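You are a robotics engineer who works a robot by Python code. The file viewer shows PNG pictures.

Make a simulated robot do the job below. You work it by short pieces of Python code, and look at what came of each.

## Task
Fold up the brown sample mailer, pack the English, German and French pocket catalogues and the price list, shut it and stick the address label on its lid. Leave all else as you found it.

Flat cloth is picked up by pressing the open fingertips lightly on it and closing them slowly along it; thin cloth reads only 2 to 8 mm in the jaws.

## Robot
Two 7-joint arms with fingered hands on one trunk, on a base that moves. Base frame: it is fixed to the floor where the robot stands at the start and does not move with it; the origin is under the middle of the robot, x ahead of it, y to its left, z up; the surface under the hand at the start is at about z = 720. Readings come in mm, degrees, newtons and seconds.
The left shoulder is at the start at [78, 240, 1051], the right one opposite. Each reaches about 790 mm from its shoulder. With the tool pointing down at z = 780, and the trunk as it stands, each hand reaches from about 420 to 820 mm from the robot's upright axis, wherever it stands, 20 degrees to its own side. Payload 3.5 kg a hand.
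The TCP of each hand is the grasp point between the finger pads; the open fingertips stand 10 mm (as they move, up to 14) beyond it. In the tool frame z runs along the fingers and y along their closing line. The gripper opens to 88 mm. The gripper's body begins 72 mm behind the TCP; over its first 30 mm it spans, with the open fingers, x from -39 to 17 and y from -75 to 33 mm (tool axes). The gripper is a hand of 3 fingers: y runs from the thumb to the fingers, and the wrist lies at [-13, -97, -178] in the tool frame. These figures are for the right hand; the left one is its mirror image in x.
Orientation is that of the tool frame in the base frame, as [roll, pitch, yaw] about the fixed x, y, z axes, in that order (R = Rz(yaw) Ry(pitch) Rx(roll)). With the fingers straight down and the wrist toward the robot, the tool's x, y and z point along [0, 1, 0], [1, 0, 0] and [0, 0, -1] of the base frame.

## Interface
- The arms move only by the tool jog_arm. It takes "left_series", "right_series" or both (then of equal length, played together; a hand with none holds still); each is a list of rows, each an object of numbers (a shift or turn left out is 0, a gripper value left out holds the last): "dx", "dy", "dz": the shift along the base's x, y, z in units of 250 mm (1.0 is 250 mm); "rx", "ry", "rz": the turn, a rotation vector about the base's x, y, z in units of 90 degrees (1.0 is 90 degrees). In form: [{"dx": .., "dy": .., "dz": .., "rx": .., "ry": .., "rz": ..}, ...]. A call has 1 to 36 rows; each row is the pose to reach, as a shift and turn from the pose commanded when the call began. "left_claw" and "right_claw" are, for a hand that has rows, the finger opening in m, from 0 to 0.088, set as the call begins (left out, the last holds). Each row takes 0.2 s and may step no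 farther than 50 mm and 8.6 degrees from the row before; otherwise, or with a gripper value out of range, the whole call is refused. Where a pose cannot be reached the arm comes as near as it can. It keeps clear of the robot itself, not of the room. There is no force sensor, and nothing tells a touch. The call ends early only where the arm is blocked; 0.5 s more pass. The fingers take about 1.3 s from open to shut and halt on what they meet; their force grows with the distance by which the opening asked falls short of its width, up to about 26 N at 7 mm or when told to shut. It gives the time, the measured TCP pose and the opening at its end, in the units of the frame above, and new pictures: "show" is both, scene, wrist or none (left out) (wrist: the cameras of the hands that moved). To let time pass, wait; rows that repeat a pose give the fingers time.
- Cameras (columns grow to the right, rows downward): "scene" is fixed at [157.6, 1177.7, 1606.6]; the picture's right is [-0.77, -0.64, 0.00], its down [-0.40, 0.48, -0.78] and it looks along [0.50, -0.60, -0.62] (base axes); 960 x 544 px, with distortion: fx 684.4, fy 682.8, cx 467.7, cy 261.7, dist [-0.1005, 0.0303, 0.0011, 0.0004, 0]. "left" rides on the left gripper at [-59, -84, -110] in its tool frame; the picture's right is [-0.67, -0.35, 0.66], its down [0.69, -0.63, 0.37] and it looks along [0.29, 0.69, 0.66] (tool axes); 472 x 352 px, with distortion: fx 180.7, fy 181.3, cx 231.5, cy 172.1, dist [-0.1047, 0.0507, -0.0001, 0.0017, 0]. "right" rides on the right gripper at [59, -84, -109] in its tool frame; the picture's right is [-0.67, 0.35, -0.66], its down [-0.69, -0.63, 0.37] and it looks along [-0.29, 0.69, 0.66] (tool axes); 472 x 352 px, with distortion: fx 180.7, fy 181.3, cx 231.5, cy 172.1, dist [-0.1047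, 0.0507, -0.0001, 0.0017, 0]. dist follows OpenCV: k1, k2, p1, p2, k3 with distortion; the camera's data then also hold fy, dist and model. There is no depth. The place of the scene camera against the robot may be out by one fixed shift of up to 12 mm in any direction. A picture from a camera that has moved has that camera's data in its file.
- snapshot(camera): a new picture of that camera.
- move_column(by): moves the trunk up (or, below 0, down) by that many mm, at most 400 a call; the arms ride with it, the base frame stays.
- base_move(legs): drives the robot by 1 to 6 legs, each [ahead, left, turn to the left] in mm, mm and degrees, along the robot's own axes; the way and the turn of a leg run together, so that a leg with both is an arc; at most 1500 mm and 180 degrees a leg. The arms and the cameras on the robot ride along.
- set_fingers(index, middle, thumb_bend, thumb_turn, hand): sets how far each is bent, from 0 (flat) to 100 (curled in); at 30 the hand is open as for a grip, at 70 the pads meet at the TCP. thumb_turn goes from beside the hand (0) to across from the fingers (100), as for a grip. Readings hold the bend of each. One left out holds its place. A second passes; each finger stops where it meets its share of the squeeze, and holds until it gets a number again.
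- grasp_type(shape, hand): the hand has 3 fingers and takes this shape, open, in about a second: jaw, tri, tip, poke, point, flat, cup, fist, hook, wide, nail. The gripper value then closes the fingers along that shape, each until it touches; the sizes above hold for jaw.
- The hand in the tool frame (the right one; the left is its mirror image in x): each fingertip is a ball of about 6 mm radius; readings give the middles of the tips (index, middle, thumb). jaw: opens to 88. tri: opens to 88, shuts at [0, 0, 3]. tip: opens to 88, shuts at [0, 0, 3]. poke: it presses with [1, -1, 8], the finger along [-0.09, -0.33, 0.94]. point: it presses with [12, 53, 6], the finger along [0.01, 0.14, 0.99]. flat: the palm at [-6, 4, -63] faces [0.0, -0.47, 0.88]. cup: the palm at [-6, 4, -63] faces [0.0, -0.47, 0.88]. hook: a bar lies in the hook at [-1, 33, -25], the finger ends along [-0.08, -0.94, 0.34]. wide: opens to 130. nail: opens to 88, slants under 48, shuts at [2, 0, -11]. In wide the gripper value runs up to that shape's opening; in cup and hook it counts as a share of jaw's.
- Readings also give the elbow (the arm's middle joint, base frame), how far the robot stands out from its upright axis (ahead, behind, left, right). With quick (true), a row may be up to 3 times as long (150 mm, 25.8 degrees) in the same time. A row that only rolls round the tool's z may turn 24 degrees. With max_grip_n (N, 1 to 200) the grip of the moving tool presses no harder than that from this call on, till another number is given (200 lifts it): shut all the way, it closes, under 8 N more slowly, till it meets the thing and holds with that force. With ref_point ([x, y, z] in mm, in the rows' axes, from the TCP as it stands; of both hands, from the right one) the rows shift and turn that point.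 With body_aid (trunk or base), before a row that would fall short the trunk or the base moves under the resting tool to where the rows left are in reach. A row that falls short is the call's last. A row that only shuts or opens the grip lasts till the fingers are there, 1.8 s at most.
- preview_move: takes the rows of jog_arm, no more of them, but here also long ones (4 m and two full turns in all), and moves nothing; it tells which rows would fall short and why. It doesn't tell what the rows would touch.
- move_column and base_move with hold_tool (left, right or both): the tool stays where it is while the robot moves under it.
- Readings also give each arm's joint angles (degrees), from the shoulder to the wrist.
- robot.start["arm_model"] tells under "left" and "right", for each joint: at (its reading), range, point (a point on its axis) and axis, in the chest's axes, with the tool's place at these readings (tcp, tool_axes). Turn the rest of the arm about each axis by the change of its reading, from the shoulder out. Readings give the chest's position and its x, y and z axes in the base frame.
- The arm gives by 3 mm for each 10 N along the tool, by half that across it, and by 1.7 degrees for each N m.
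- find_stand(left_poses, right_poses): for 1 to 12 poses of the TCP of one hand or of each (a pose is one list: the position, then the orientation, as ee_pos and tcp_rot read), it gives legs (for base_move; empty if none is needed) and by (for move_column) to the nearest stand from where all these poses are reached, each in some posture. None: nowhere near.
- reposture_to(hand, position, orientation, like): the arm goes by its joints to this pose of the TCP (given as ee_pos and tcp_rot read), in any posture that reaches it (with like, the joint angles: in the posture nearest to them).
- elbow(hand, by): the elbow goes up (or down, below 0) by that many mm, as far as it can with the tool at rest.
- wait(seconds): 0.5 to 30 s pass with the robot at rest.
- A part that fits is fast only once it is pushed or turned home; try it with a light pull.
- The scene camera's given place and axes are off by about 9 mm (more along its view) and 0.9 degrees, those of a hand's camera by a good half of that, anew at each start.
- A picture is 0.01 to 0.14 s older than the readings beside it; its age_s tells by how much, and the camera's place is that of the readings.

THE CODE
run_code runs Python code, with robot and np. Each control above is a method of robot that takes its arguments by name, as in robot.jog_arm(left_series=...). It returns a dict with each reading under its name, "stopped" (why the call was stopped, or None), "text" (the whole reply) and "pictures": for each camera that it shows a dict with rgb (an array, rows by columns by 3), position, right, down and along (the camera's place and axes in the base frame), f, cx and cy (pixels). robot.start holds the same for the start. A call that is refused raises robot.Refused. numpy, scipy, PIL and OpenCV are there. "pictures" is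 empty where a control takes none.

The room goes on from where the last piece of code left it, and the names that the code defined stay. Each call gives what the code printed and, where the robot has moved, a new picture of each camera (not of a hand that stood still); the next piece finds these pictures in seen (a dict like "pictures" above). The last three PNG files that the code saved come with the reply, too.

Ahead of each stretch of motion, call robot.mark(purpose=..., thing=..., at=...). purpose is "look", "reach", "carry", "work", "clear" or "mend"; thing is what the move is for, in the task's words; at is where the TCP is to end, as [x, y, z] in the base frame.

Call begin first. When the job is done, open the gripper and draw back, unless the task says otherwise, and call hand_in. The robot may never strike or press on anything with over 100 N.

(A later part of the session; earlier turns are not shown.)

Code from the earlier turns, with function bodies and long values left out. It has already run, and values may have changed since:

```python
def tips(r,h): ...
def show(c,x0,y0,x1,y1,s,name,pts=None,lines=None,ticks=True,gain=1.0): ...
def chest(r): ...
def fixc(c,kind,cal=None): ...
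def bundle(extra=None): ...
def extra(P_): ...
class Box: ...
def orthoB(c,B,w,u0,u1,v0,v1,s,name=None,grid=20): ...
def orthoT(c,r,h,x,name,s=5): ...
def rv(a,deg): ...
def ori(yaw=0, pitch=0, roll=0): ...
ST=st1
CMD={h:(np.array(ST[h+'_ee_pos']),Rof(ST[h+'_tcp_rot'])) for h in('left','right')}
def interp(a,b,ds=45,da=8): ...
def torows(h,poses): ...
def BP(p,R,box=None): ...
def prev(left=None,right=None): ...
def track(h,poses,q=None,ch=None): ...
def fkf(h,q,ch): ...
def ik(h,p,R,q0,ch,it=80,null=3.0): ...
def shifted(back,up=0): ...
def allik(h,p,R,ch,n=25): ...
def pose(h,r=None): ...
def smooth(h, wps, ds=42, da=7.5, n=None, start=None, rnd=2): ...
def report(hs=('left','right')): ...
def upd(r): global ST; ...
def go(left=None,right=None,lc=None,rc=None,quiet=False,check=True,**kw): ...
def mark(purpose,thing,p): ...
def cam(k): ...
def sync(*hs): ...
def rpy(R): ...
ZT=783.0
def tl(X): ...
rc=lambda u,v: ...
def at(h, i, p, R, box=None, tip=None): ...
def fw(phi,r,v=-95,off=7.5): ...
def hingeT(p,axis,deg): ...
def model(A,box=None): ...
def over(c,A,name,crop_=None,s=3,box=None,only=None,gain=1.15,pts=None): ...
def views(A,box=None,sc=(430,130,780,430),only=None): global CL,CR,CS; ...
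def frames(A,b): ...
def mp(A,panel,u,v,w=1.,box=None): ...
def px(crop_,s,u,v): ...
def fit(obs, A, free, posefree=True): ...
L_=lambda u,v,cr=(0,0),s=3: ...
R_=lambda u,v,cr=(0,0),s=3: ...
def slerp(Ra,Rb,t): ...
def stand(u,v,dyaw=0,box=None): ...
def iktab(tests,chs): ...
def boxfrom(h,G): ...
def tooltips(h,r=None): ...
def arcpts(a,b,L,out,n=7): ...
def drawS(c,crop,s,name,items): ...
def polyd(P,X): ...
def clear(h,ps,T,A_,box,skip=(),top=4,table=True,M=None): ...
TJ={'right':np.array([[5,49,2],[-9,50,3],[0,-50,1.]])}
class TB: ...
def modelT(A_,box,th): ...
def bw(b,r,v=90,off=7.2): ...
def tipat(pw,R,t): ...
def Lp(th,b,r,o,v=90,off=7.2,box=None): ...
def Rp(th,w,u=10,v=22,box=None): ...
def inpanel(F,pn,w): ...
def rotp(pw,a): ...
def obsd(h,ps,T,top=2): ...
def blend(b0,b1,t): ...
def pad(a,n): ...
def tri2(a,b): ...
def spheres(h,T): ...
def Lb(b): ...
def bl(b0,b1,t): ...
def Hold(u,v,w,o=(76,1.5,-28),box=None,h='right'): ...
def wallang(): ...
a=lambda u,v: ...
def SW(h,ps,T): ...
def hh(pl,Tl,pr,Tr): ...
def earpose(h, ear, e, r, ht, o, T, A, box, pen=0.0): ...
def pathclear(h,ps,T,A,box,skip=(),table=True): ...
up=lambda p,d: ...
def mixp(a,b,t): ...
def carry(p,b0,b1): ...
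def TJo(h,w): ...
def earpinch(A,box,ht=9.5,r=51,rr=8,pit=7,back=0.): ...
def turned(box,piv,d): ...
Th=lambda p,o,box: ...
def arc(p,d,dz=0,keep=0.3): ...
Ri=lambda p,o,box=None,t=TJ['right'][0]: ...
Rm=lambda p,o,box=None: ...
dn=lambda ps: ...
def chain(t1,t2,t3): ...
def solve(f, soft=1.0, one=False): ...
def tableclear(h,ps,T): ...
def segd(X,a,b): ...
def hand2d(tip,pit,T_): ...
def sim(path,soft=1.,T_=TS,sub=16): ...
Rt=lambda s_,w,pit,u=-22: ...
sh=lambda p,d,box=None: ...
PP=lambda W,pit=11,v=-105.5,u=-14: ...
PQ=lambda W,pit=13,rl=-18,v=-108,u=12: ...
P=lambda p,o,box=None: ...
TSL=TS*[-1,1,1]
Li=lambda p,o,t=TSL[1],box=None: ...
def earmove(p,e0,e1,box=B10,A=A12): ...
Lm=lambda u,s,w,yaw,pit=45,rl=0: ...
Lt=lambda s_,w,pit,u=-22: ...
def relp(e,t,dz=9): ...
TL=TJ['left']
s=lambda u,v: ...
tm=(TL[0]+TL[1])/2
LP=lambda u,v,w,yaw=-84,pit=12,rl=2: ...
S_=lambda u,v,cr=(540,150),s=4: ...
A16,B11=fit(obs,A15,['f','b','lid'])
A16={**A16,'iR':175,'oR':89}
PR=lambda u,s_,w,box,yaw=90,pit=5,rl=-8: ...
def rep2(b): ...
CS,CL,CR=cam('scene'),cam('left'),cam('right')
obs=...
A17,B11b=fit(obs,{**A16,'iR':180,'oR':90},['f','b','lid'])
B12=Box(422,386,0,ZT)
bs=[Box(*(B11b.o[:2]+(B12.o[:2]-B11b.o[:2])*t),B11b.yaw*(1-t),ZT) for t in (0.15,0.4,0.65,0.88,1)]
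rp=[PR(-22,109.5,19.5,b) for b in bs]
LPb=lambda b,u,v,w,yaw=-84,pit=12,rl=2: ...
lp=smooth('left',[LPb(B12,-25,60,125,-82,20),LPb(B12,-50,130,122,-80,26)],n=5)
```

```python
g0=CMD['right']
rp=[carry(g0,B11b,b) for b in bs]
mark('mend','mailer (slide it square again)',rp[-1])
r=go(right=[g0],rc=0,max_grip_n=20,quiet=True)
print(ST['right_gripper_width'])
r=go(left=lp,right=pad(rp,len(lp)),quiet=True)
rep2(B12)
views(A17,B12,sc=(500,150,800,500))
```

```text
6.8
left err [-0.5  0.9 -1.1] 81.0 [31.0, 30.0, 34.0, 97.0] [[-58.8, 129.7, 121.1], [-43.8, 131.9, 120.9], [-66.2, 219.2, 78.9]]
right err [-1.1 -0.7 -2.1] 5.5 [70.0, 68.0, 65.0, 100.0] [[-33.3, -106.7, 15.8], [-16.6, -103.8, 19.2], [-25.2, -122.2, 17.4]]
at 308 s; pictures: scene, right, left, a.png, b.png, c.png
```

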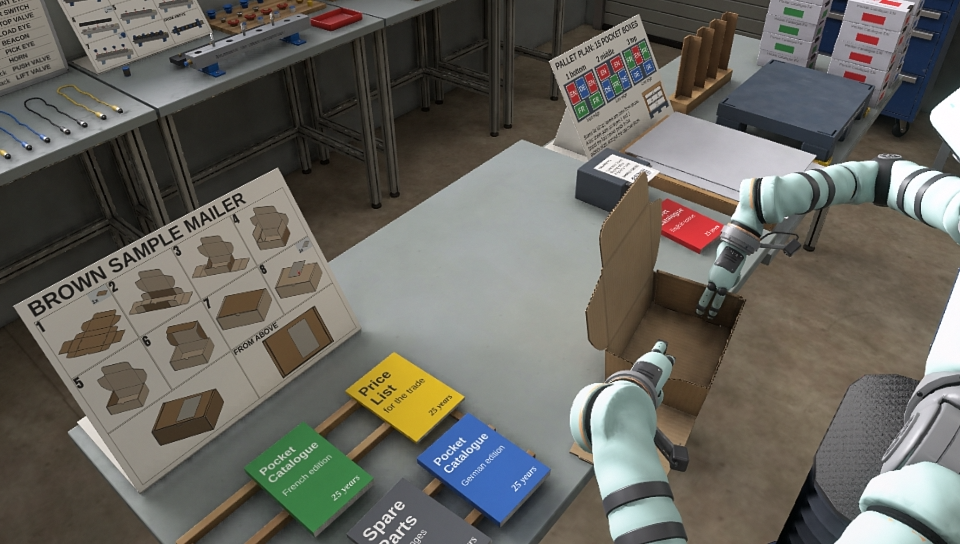

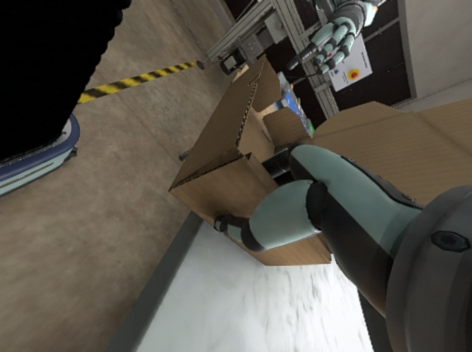

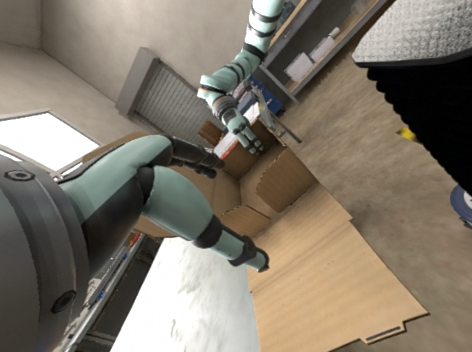

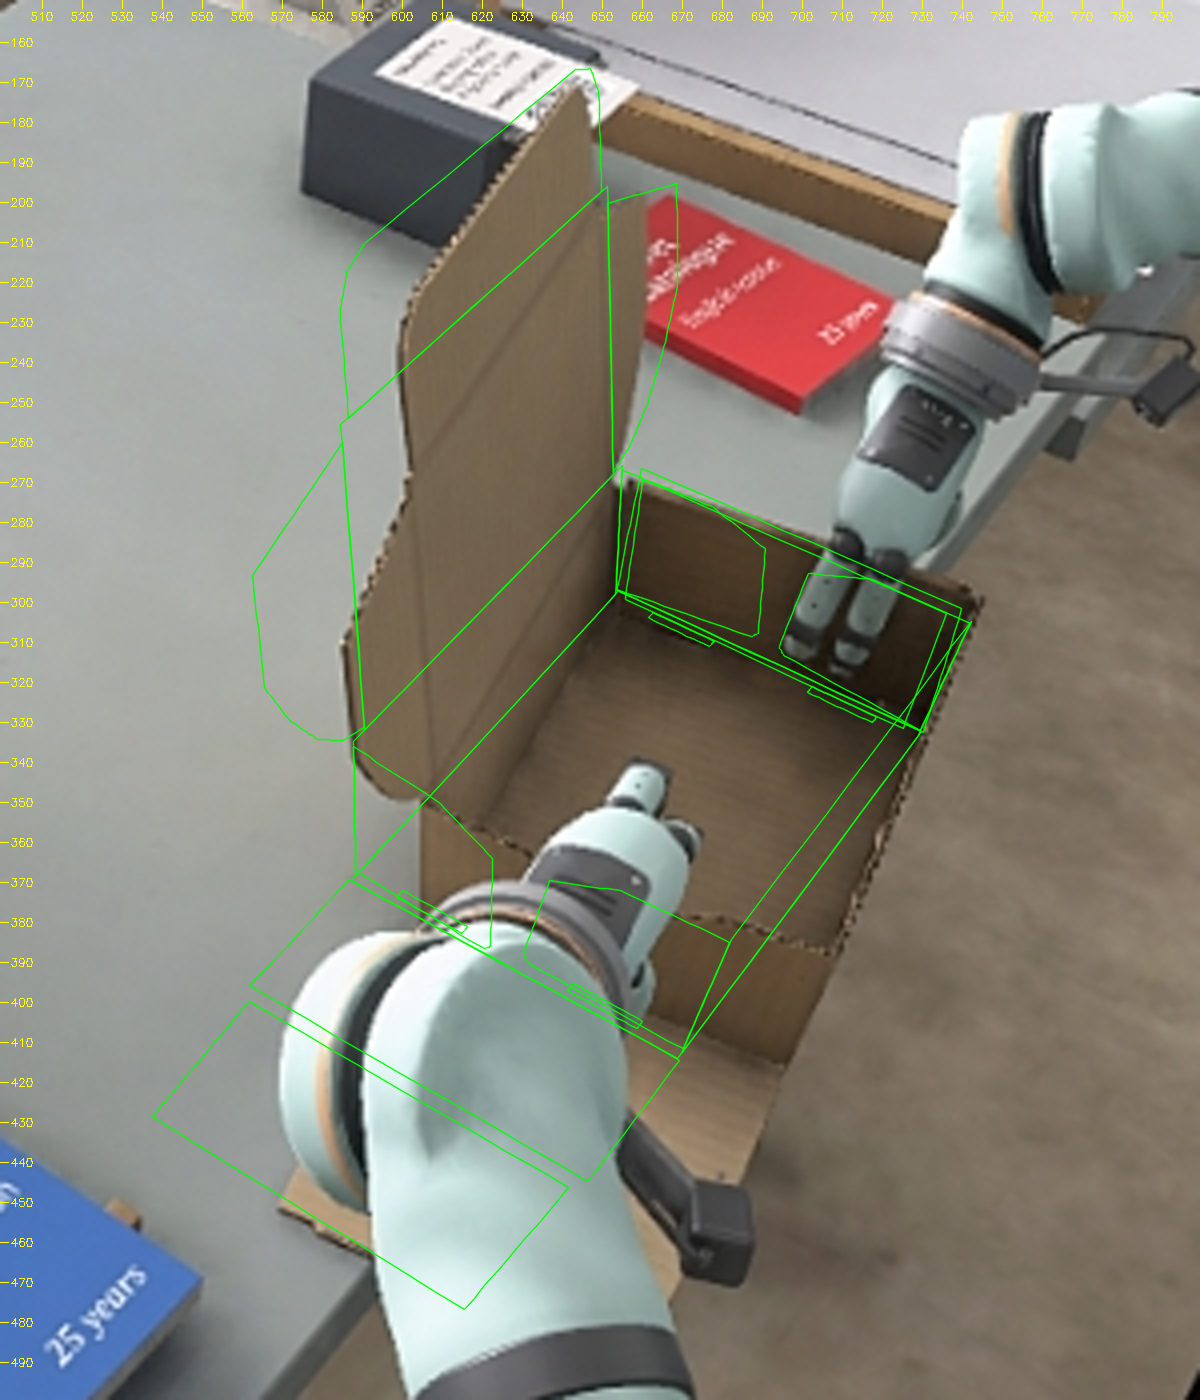

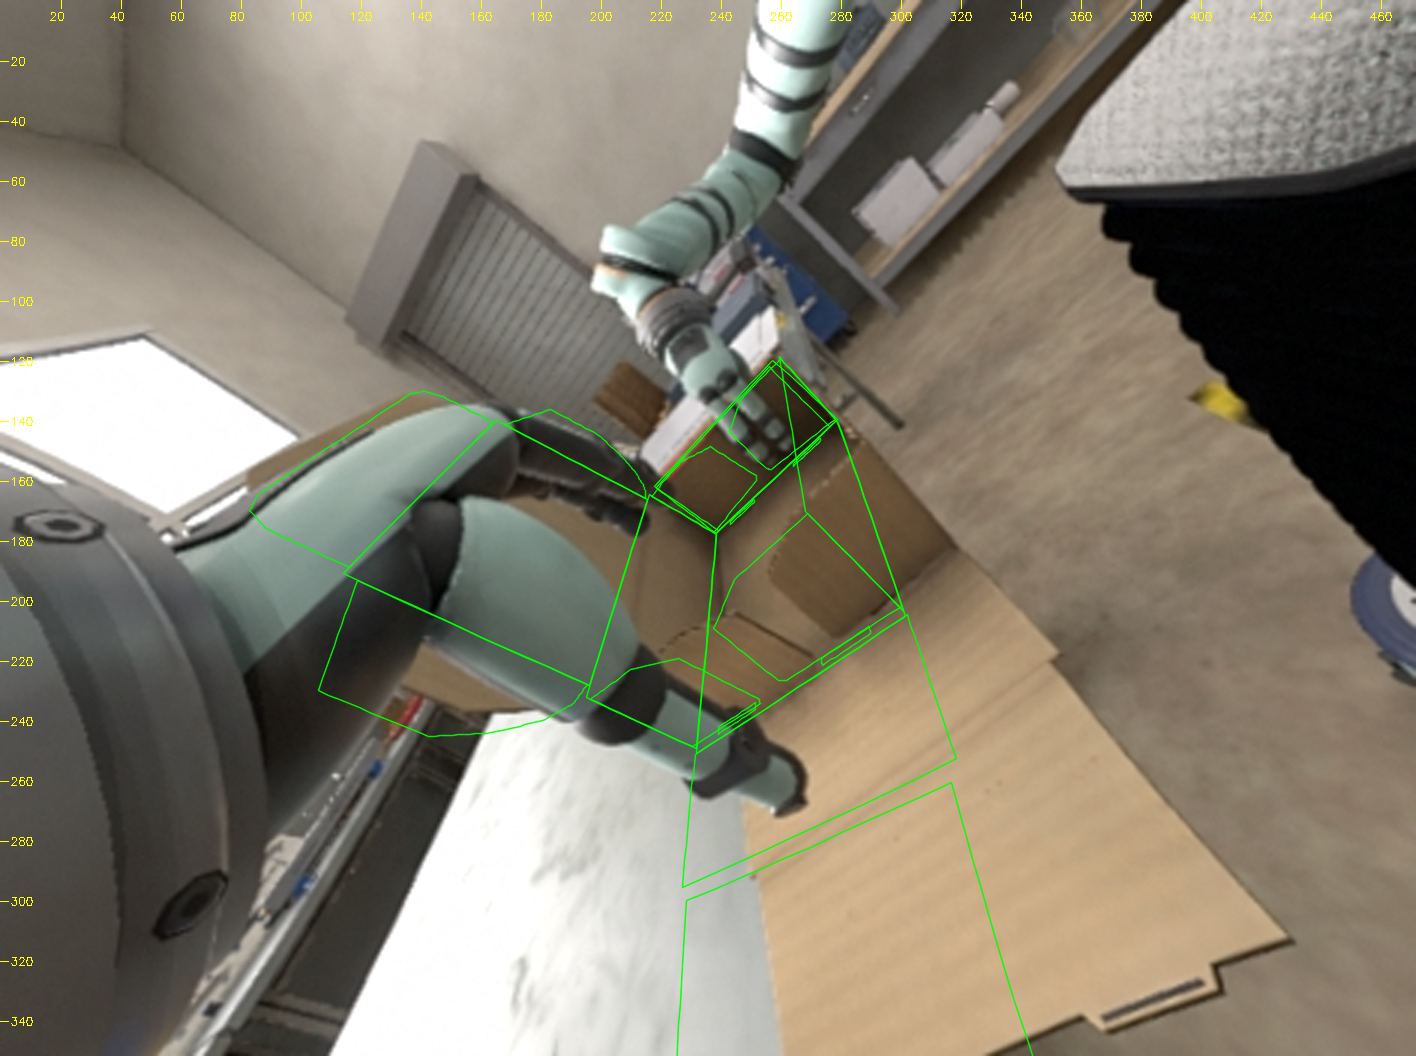

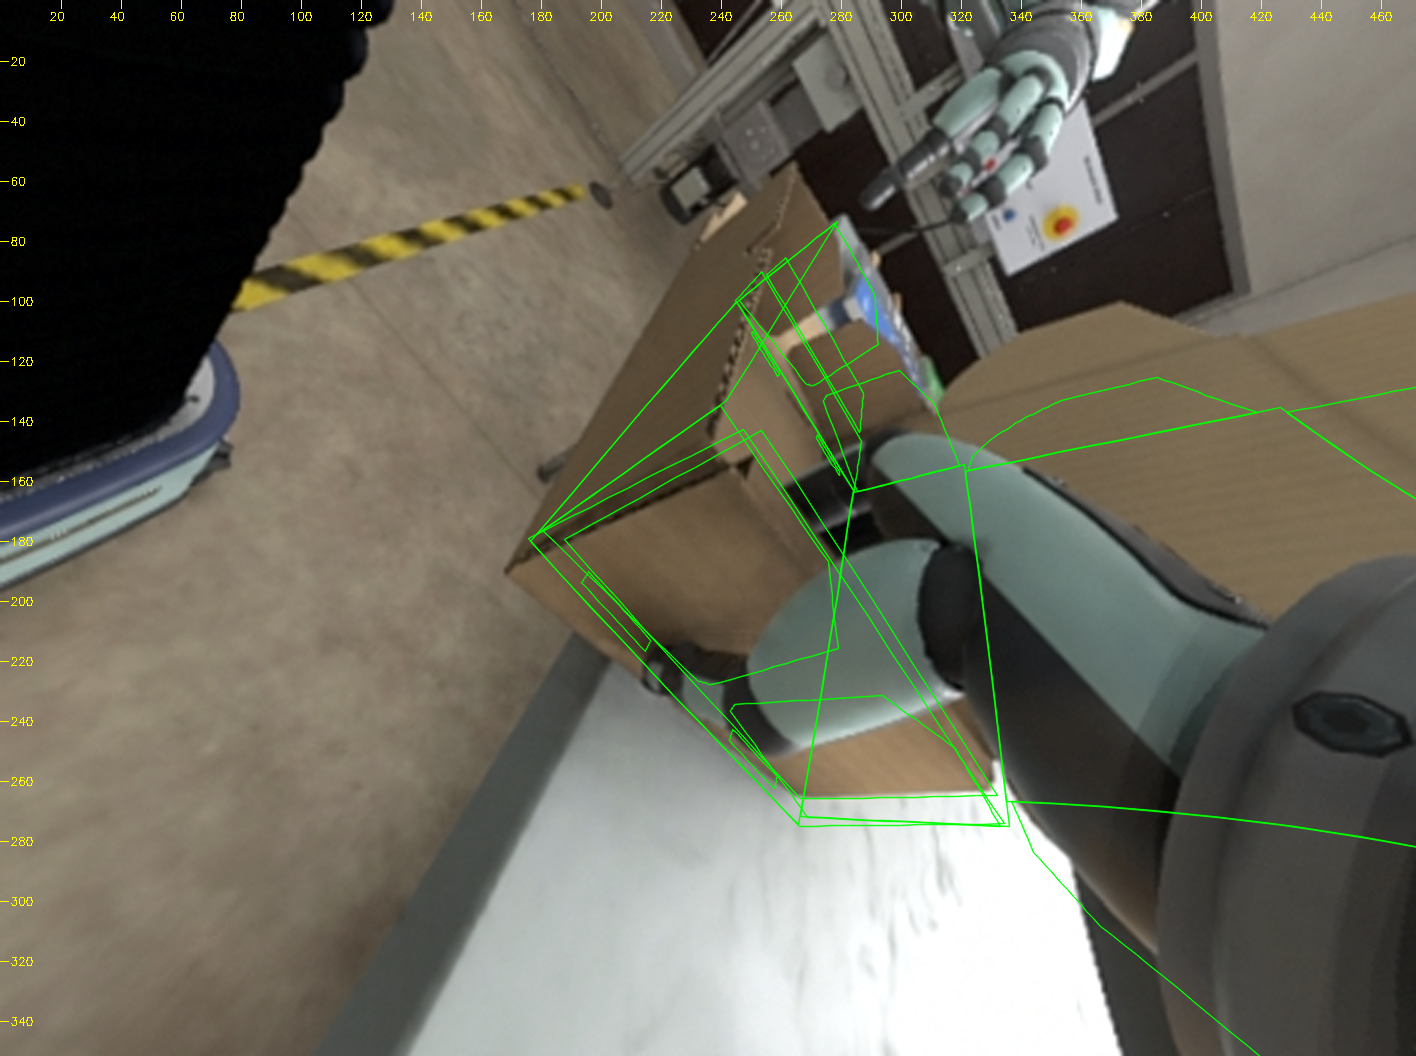

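```python
S2=lambda u,v:S_(u,v,(500,150),4)
obs=[(*S2(278,1210),'iL',(65,252.5)),(*S2(787,1066),'base',(-71,110)),(*S2(835,953),'f',(-139.5,107)),(*S2(985,598),'f',(-139.5,-107)),(*S2(578,88),'tuck',(338,-82)),(*S2(422,803),'b',(140.5,107)),(*S2(344,645),'lfL',(251,159)),
 (*L_(1293,941),'iL',(-65,252.5)),(*L_(1060,654),'oL',(-72,179.5)),(*L_(957,548),'base',(-71,110)),(*R_(505,572),'base',(-72,-110))]
A18,B13=fit(obs,A17,['f','b','lid'])
print(B13.L(tips(ST,'right')).round(1))
for v in (-110,0,110,223): print(v,'edge u',round((391.5-B13.o[0]+v*np.sin(np.radians(B13.yaw)))/np.cos(np.radians(B13.yaw)),1))
Li=lambda p,o,t=TSL[1],box=None:tipat((box or B13).W(p),(box or B13).R@ori(*o),t)
Lt=lambda s_,w,pit,u=-18:Li((u,s_,w),(-90,pit,0),TSL[2])
H5=Hold(22,-22,0.5,(86,1.5,-8),B13)
c0=CMD['right']
rp=smooth('right',[up(c0,40),PR(-15,100,95,B13),PR(12,40,95,B13,87,3),up(H5,50),up(H5,12),H5],ds=36)
T30=TJo('right',34)
for i,p in enumerate(rp): print(i,B13.L(p[0]).round(0),clear('right',p,T30,A18,B13,top=2),clear('right',p,TJ['right'],A18,B13,top=2))
wp=[Lm(-100,212,52,77,38),Lm(-106,223,-15,73,45),Lm(-102,223,-42,73),Lm(-42,223,-42,73)]
ap=smooth('left',wp)
for i,p in enumerate(ap): print(i,B13.L(p[0]+p[1]@TSL[1]).round(0),clear('left',p,TL,A18,B13,table=False,top=2),tableclear('left',p,TL))
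print(prev(left=pad(ap,len(rp)),right=pad(rp,len(ap))))
```

```text
shift [-28.3  16.5   9. ] pose [404.7 383.5 783. ] 9.0 {'f': np.float64(84.5), 'b': np.float64(83.4), 'lid': np.float64(-3.9)} res [1.1 5.  0.9 2.2 0.9 2.4 0.3 1.  0.8 0.7 0.1]
[[ -32.2 -100.3   15.8]
 [ -15.2 -100.2   19.2]
 [ -26.6 -117.    17.4]]
-110 edge u -30.8
0 edge u -13.3
110 edge u 4.2
223 edge u 22.2
0 [ -24. -106.   42.] [(12.6, 'oR', 'th7'), (12.9, 'iR', 'mid7')] [(22.2, 'oR', 'th2'), (26.0, 'feR', 'th2')]
1 [ -21. -104.   74.] [(10.6, 'oR', 'th7'), (14.1, 'feR', 'th7')] [(33.9, 'oR', 'th6'), (38.0, 'feR', 'th6')]
2 [-10. -88.  96.] [(12.3, 'oR', 'th7'), (13.9, 'iR', 'th7')] [(27.7, 'oR', 'th7'), (33.1, 'iR', 'th7')]
3 [  3. -59.  97.] [(22.6, 'iR', 'th7'), (27.5, 'oR', 'th7')] [(15.5, 'oR', 'th7'), (16.0, 'iR', 'th7')]
4 [ 15. -34.  81.] [(38.4, 'iR', 'th6'), (44.3, 'beR', 'th7')] [(14.2, 'iR', 'th7'), (20.4, 'oR', 'th7')]
5 [ 21. -24.  51.] [(37.2, 'b', 'mid7'), (37.8, 'base', 'th7')] [(22.8, 'iR', 'th7'), (26.3, 'beR', 'th7')]
6 [ 22. -22.  18.] [(5.3, 'base', 'th7'), (7.3, 'table', 'th7')] [(8.0, 'base', 'th7'), (10.0, 'table', 'th7')]
7 [ 22. -22.   2.] [(-9.1, 'table', 'th7'), (-5.4, 'base', 'mid7')] [(-6.5, 'base', 'mid7'), (-6.4, 'table', 'th7')]
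0 [-21. 148. 111.] [(50.2, 'feL', 'idx7'), (56.6, 'iL', 'th7')] (79.8, 'th7')
1 [-48. 170.  91.] [(31.7, 'iL', 'th7'), (57.2, 'feL', 'mid7')] (93.1, 'th7')
2 [-74. 191.  70.] [(31.6, 'iL', 'th7'), (62.6, 'oL', 'mid7')] (107.6, 'mid7')
3 [-96. 210.  43.] [(44.2, 'iL', 'mid7'), (50.3, 'oL', 'mid7')] (116.6, 'mid7')
4 [-104.  219.    6.] [(30.4, 'iL', 'mid7'), (43.9, 'oL', 'mid7')] (117.8, 'mid7')
5 [-102.  223.  -33.] [(34.9, 'iL', 'mid5'), (55.6, 'oL', 'mid6')] (116.5, 'mid7')
6 [-63. 223. -42.] [(5.9, 'iL', 'mid3'), (51.6, 'oL', 'mid6')] (77.7, 'mid7')
7 [-42. 223. -42.] [(4.4, 'iL', 'mid2'), (51.6, 'oL', 'mid6')] (57.1, 'mid7')
every row is in reach
left fingertips at the last pose, as now bent (base frame): [[313.0, 592.0, 741.0], [327.0, 597.0, 741.0], [288.0, 658.0, 672.0]]
right fingertips at the last pose, as now bent (base frame): [[424.0, 370.0, 780.0], [438.0, 373.0, 782.0], [429.0, 355.0, 782.0]]
at 310 s; pictures: scene
```

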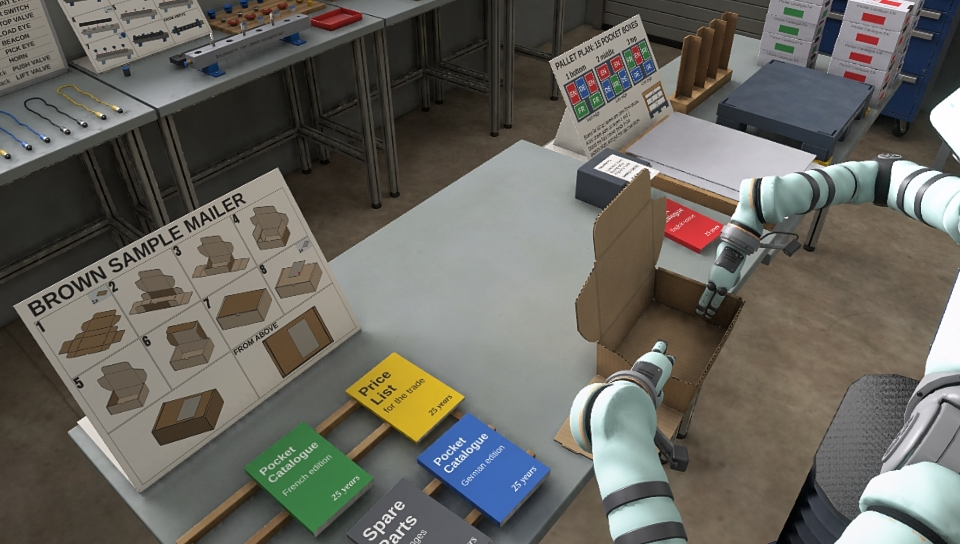

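```python
r=upd(robot.wait(seconds=2.0))
rep2(B12)
views(A17,B12,sc=(500,150,800,500))
```

```text
left err [-0.4  0.9 -1.2] 81.0 [31.0, 30.0, 34.0, 97.0] [[-58.7, 129.7, 121.0], [-43.7, 131.9, 120.8], [-66.1, 219.2, 78.8]]
right err [-1.1 -0.8 -2.2] 4.1 [70.0, 69.0, 66.0, 100.0] [[-29.8, -107.4, 16.4], [-16.4, -104.9, 19.0], [-25.2, -122.3, 17.4]]
at 314 s; pictures: scene, a.png, b.png, c.png
```

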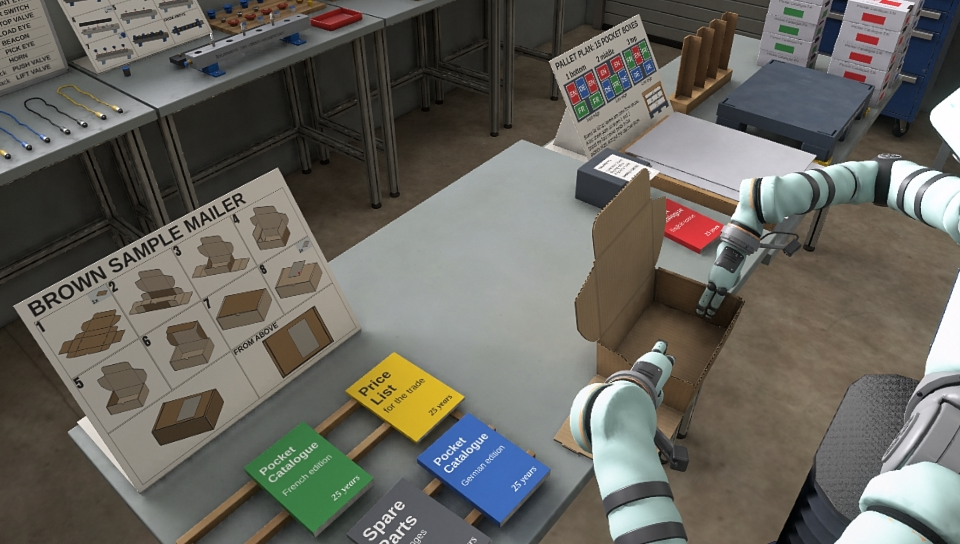

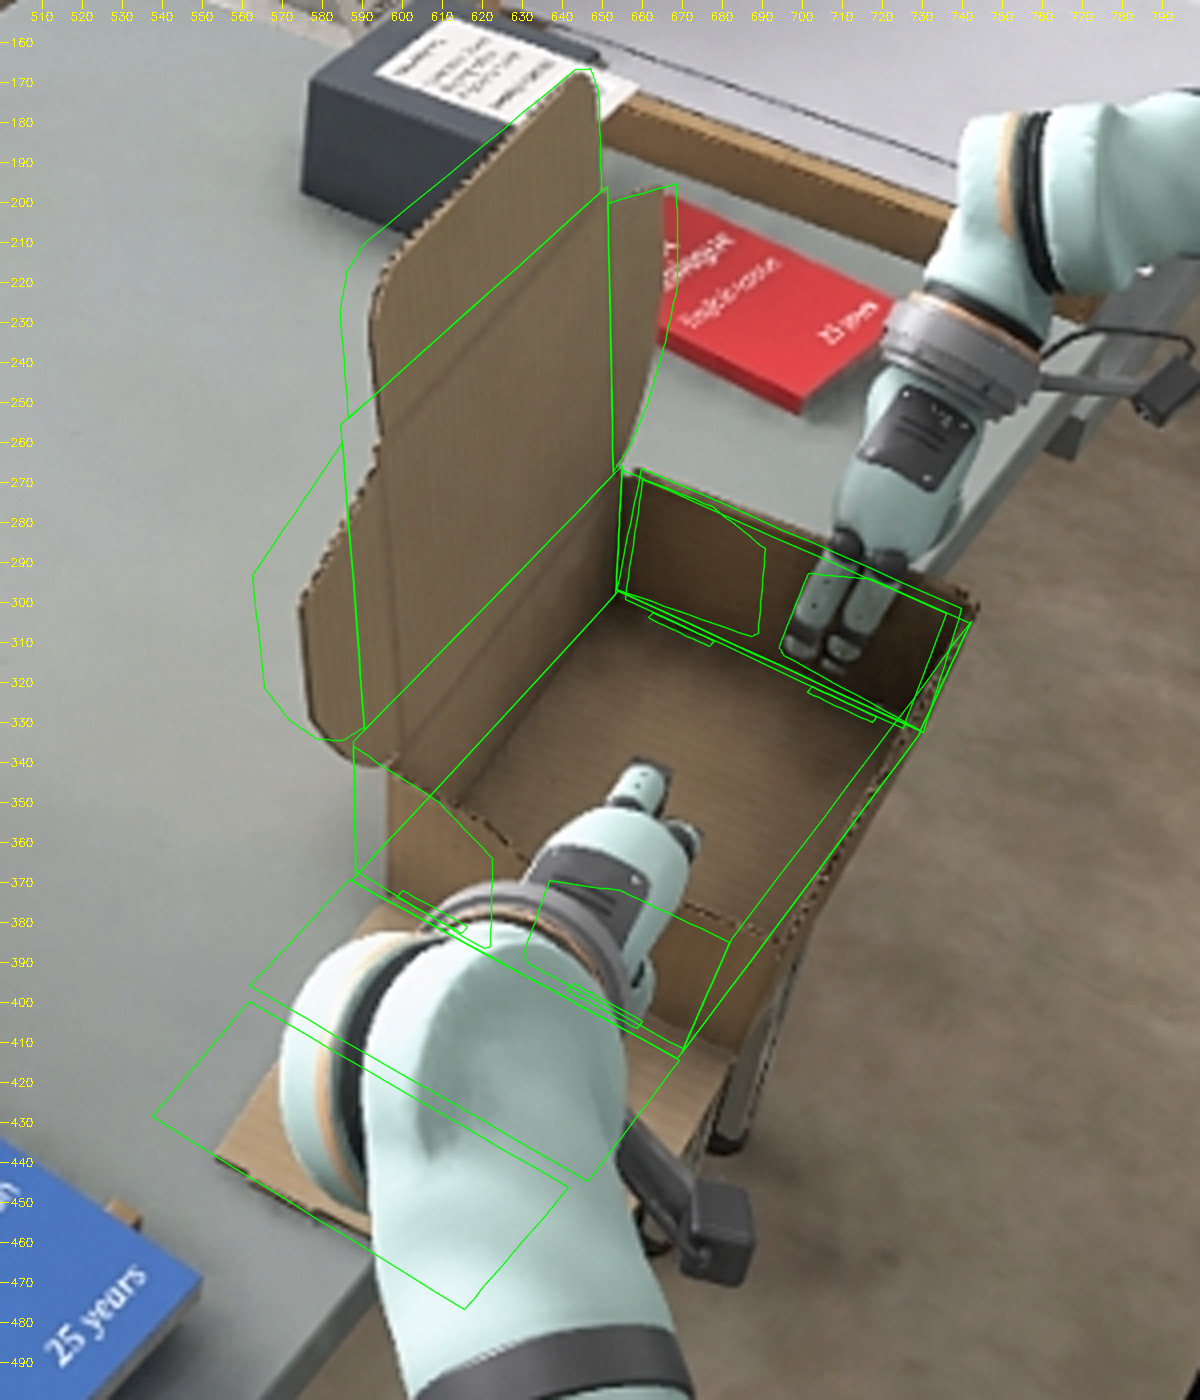

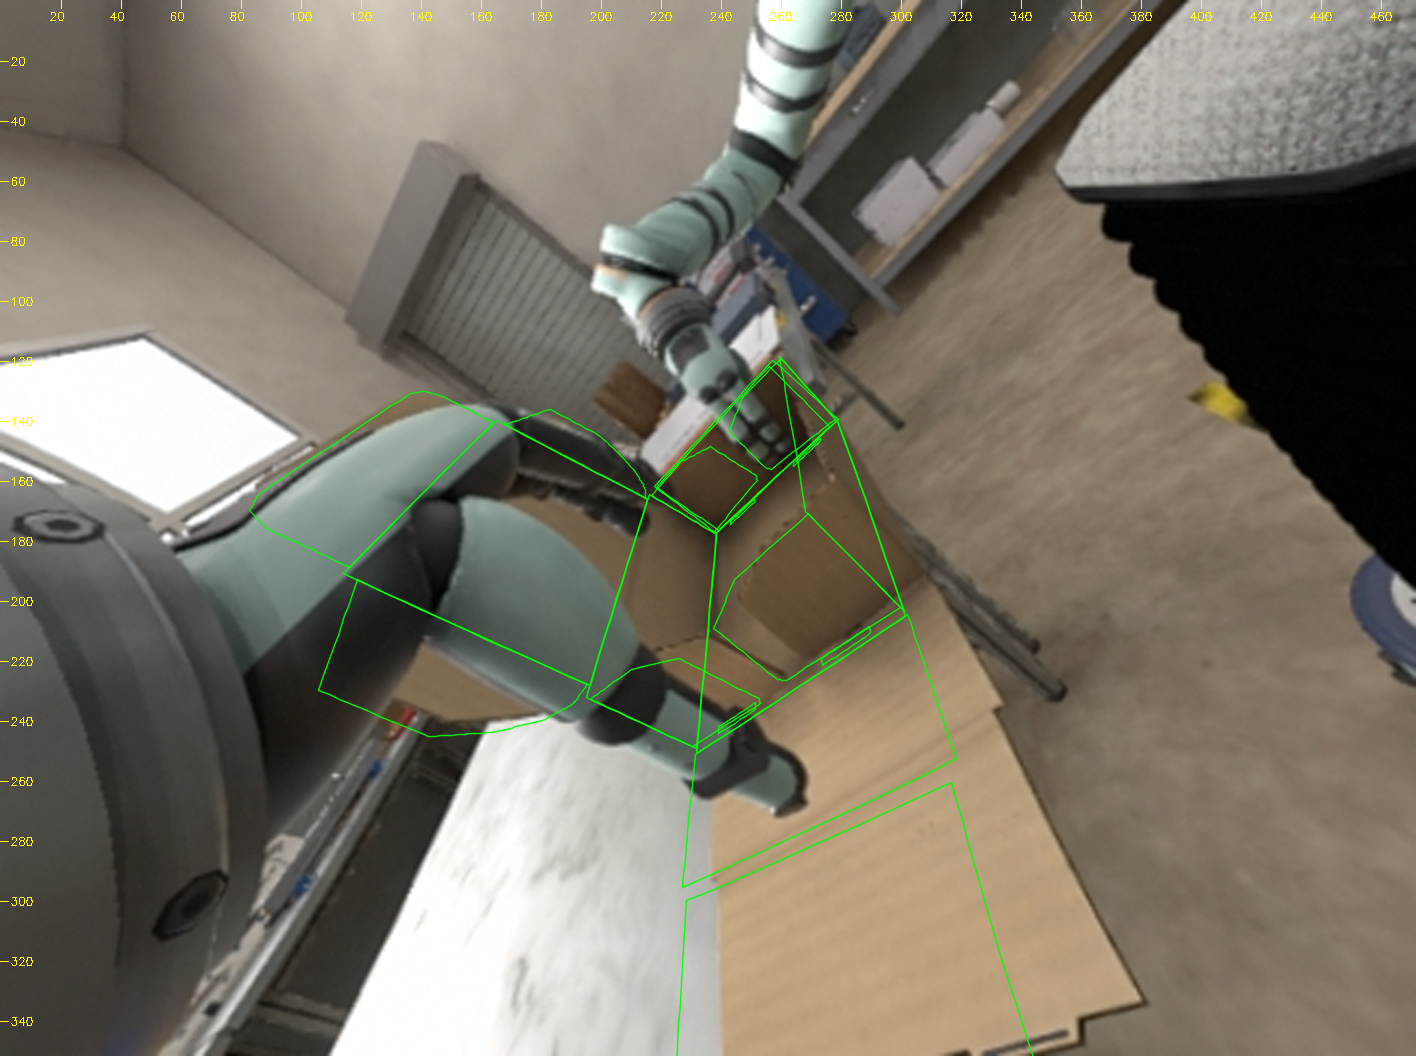

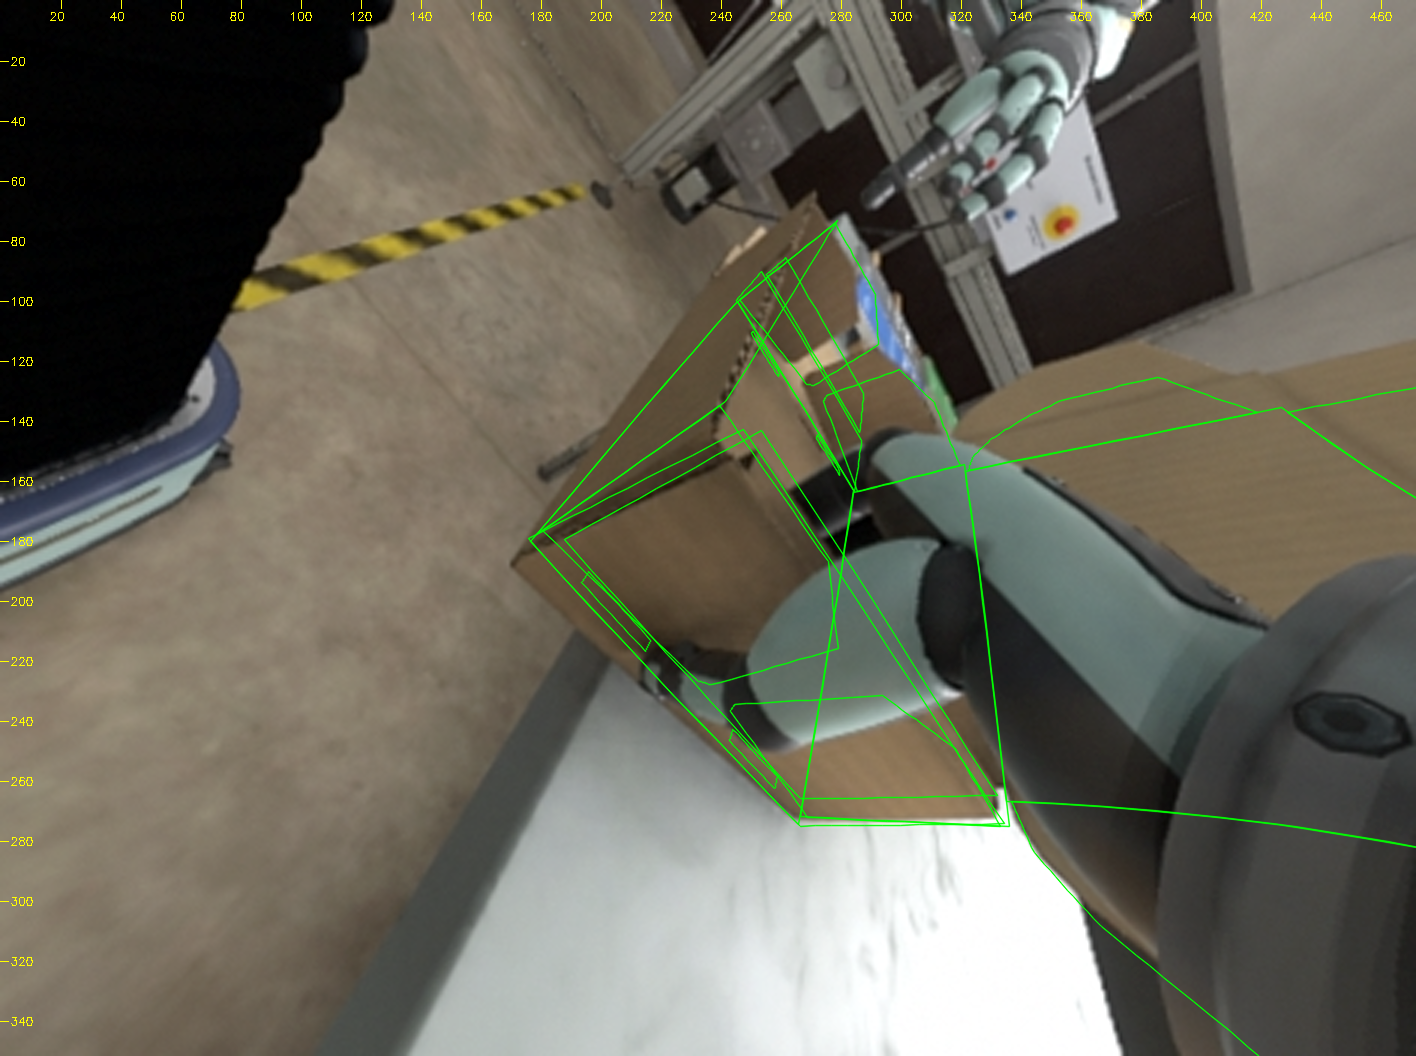

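```python
obs=[(*S2(216,1158),'iL',(65,252.5)),(*S2(735,1048),'base',(-71,110)),(*S2(782,942),'f',(-139.5,107)),(*S2(979,606),'f',(-139.5,-107)),(*S2(586,73),'tuck',(338,-82)),(*S2(389,764),'b',(140.5,107)),(*S2(300,598),'lfL',(251,159)),
 (*L_(1146,1002),'iL',(-65,252.5)),(*L_(1003,707),'oL',(-72,179.5)),(*L_(930,580),'base',(-71,110)),(*R_(511,564),'base',(-72,-110)),(*R_(800,820),'base',(72,-110))]
A18,B13=fit(obs,A17,['f','b','lid'])
for v in (-110,0,110,223): print(v,'edge u',round((391.5-B13.o[0]+v*np.sin(np.radians(B13.yaw)))/np.cos(np.radians(B13.yaw)),1))
H5=Hold(12,-22,0.5,(86,1.5,-8),B13)
c0=CMD['right']
rp=smooth('right',[up(c0,40),PR(-17,100,95,B13),PR(6,40,95,B13,87,3),up(H5,50),up(H5,12),H5],ds=36)
wp=[Lm(-100,212,54,77,38),Lm(-106,223,-15,73,45),Lm(-102,223,-43,73),Lm(-44,223,-43,73)]
ap=smooth('left',wp)
n=max(len(rp),len(ap)); rp=[up(c0,1)]+rp
c1=pathclear('right',rp[1:-2],TJ['right'],A18,B13);c2=pathclear('left',ap,TL,A18,B13,table=False);c3=min(tableclear('left',p,TL) for p in ap)
print(c1,c2,c3)
if c1[0][0]>5 and c2[0][0]>1 and c3[0]>12:
    mark('reach','mailer left side wall',ap[-1])
    r=go(left=[CMD['left']]+ap,right=rp,rc=88,max_grip_n=200,quiet=True)
    r=upd(robot.set_fingers(thumb_bend=66,hand='left'))
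    rep2(B13)
    views(A18,B13,sc=(500,200,800,520))
```

```text
shift [-19.2  14.9   4.3] pose [413.8 381.9 783. ] 4.3 {'f': np.float64(84.8), 'b': np.float64(82.7), 'lid': np.float64(-2.8)} res [1.4 5.8 0.3 0.6 0.8 0.3 2.2 0.9 1.6 0.5 0.6 0.6]
-110 edge u -30.7
0 edge u -22.4
110 edge u -14.0
223 edge u -5.5
((14.5, 'iR', 'th7'), 4) ((5.2, 'iL', 'mid2'), 7) (32.1, 'mid7')
STOPPED stopped in row 9 (right hand): the arm was blocked; the commanded pose is now the measured one
t: 317.9
left_ee_pos: [314.0, 630.3, 707.3]
left_tcp_rot: [134.6, 0.3, 20.9]
left_gripper_width: 81.0
left_shape: jaw
left_bend: [31.0, 30.0, 34.0, 97.0]
left_fingertips: [[-6.5, 49.5, 2.1], [8.6, 49.6, 3.0], [0.5, -49.5, 0.8]]
left_joint angles: [-5.5, 38.7, 7.2, 102.6, 146.4, -79.9, -70.7]
left_elbow: [-28.0, 801.8, 819.5]
right_ee_pos: [426.8, 351.1, 815.3]
right_tcp_rot: [178.6, 8.3, -179.3]
r
left err [ 0.5 -0.8 -0.1] 45.6 [31.0, 30.0, 47.0, 98.0] [[-76.0, 217.8, -42.0], [-61.3, 221.5, -42.6], [-86.6, 259.6, -86.1]]
right err [ 0.9 -1.5  0.3] 77.9 [30.0, 30.0, 38.0, 97.0] [[9.5, 17.2, 30.2], [23.4, 16.1, 32.9], [8.0, -78.4, 30.1]]
at 320 s; pictures: scene, right, left, a.png, b.png, c.png
```

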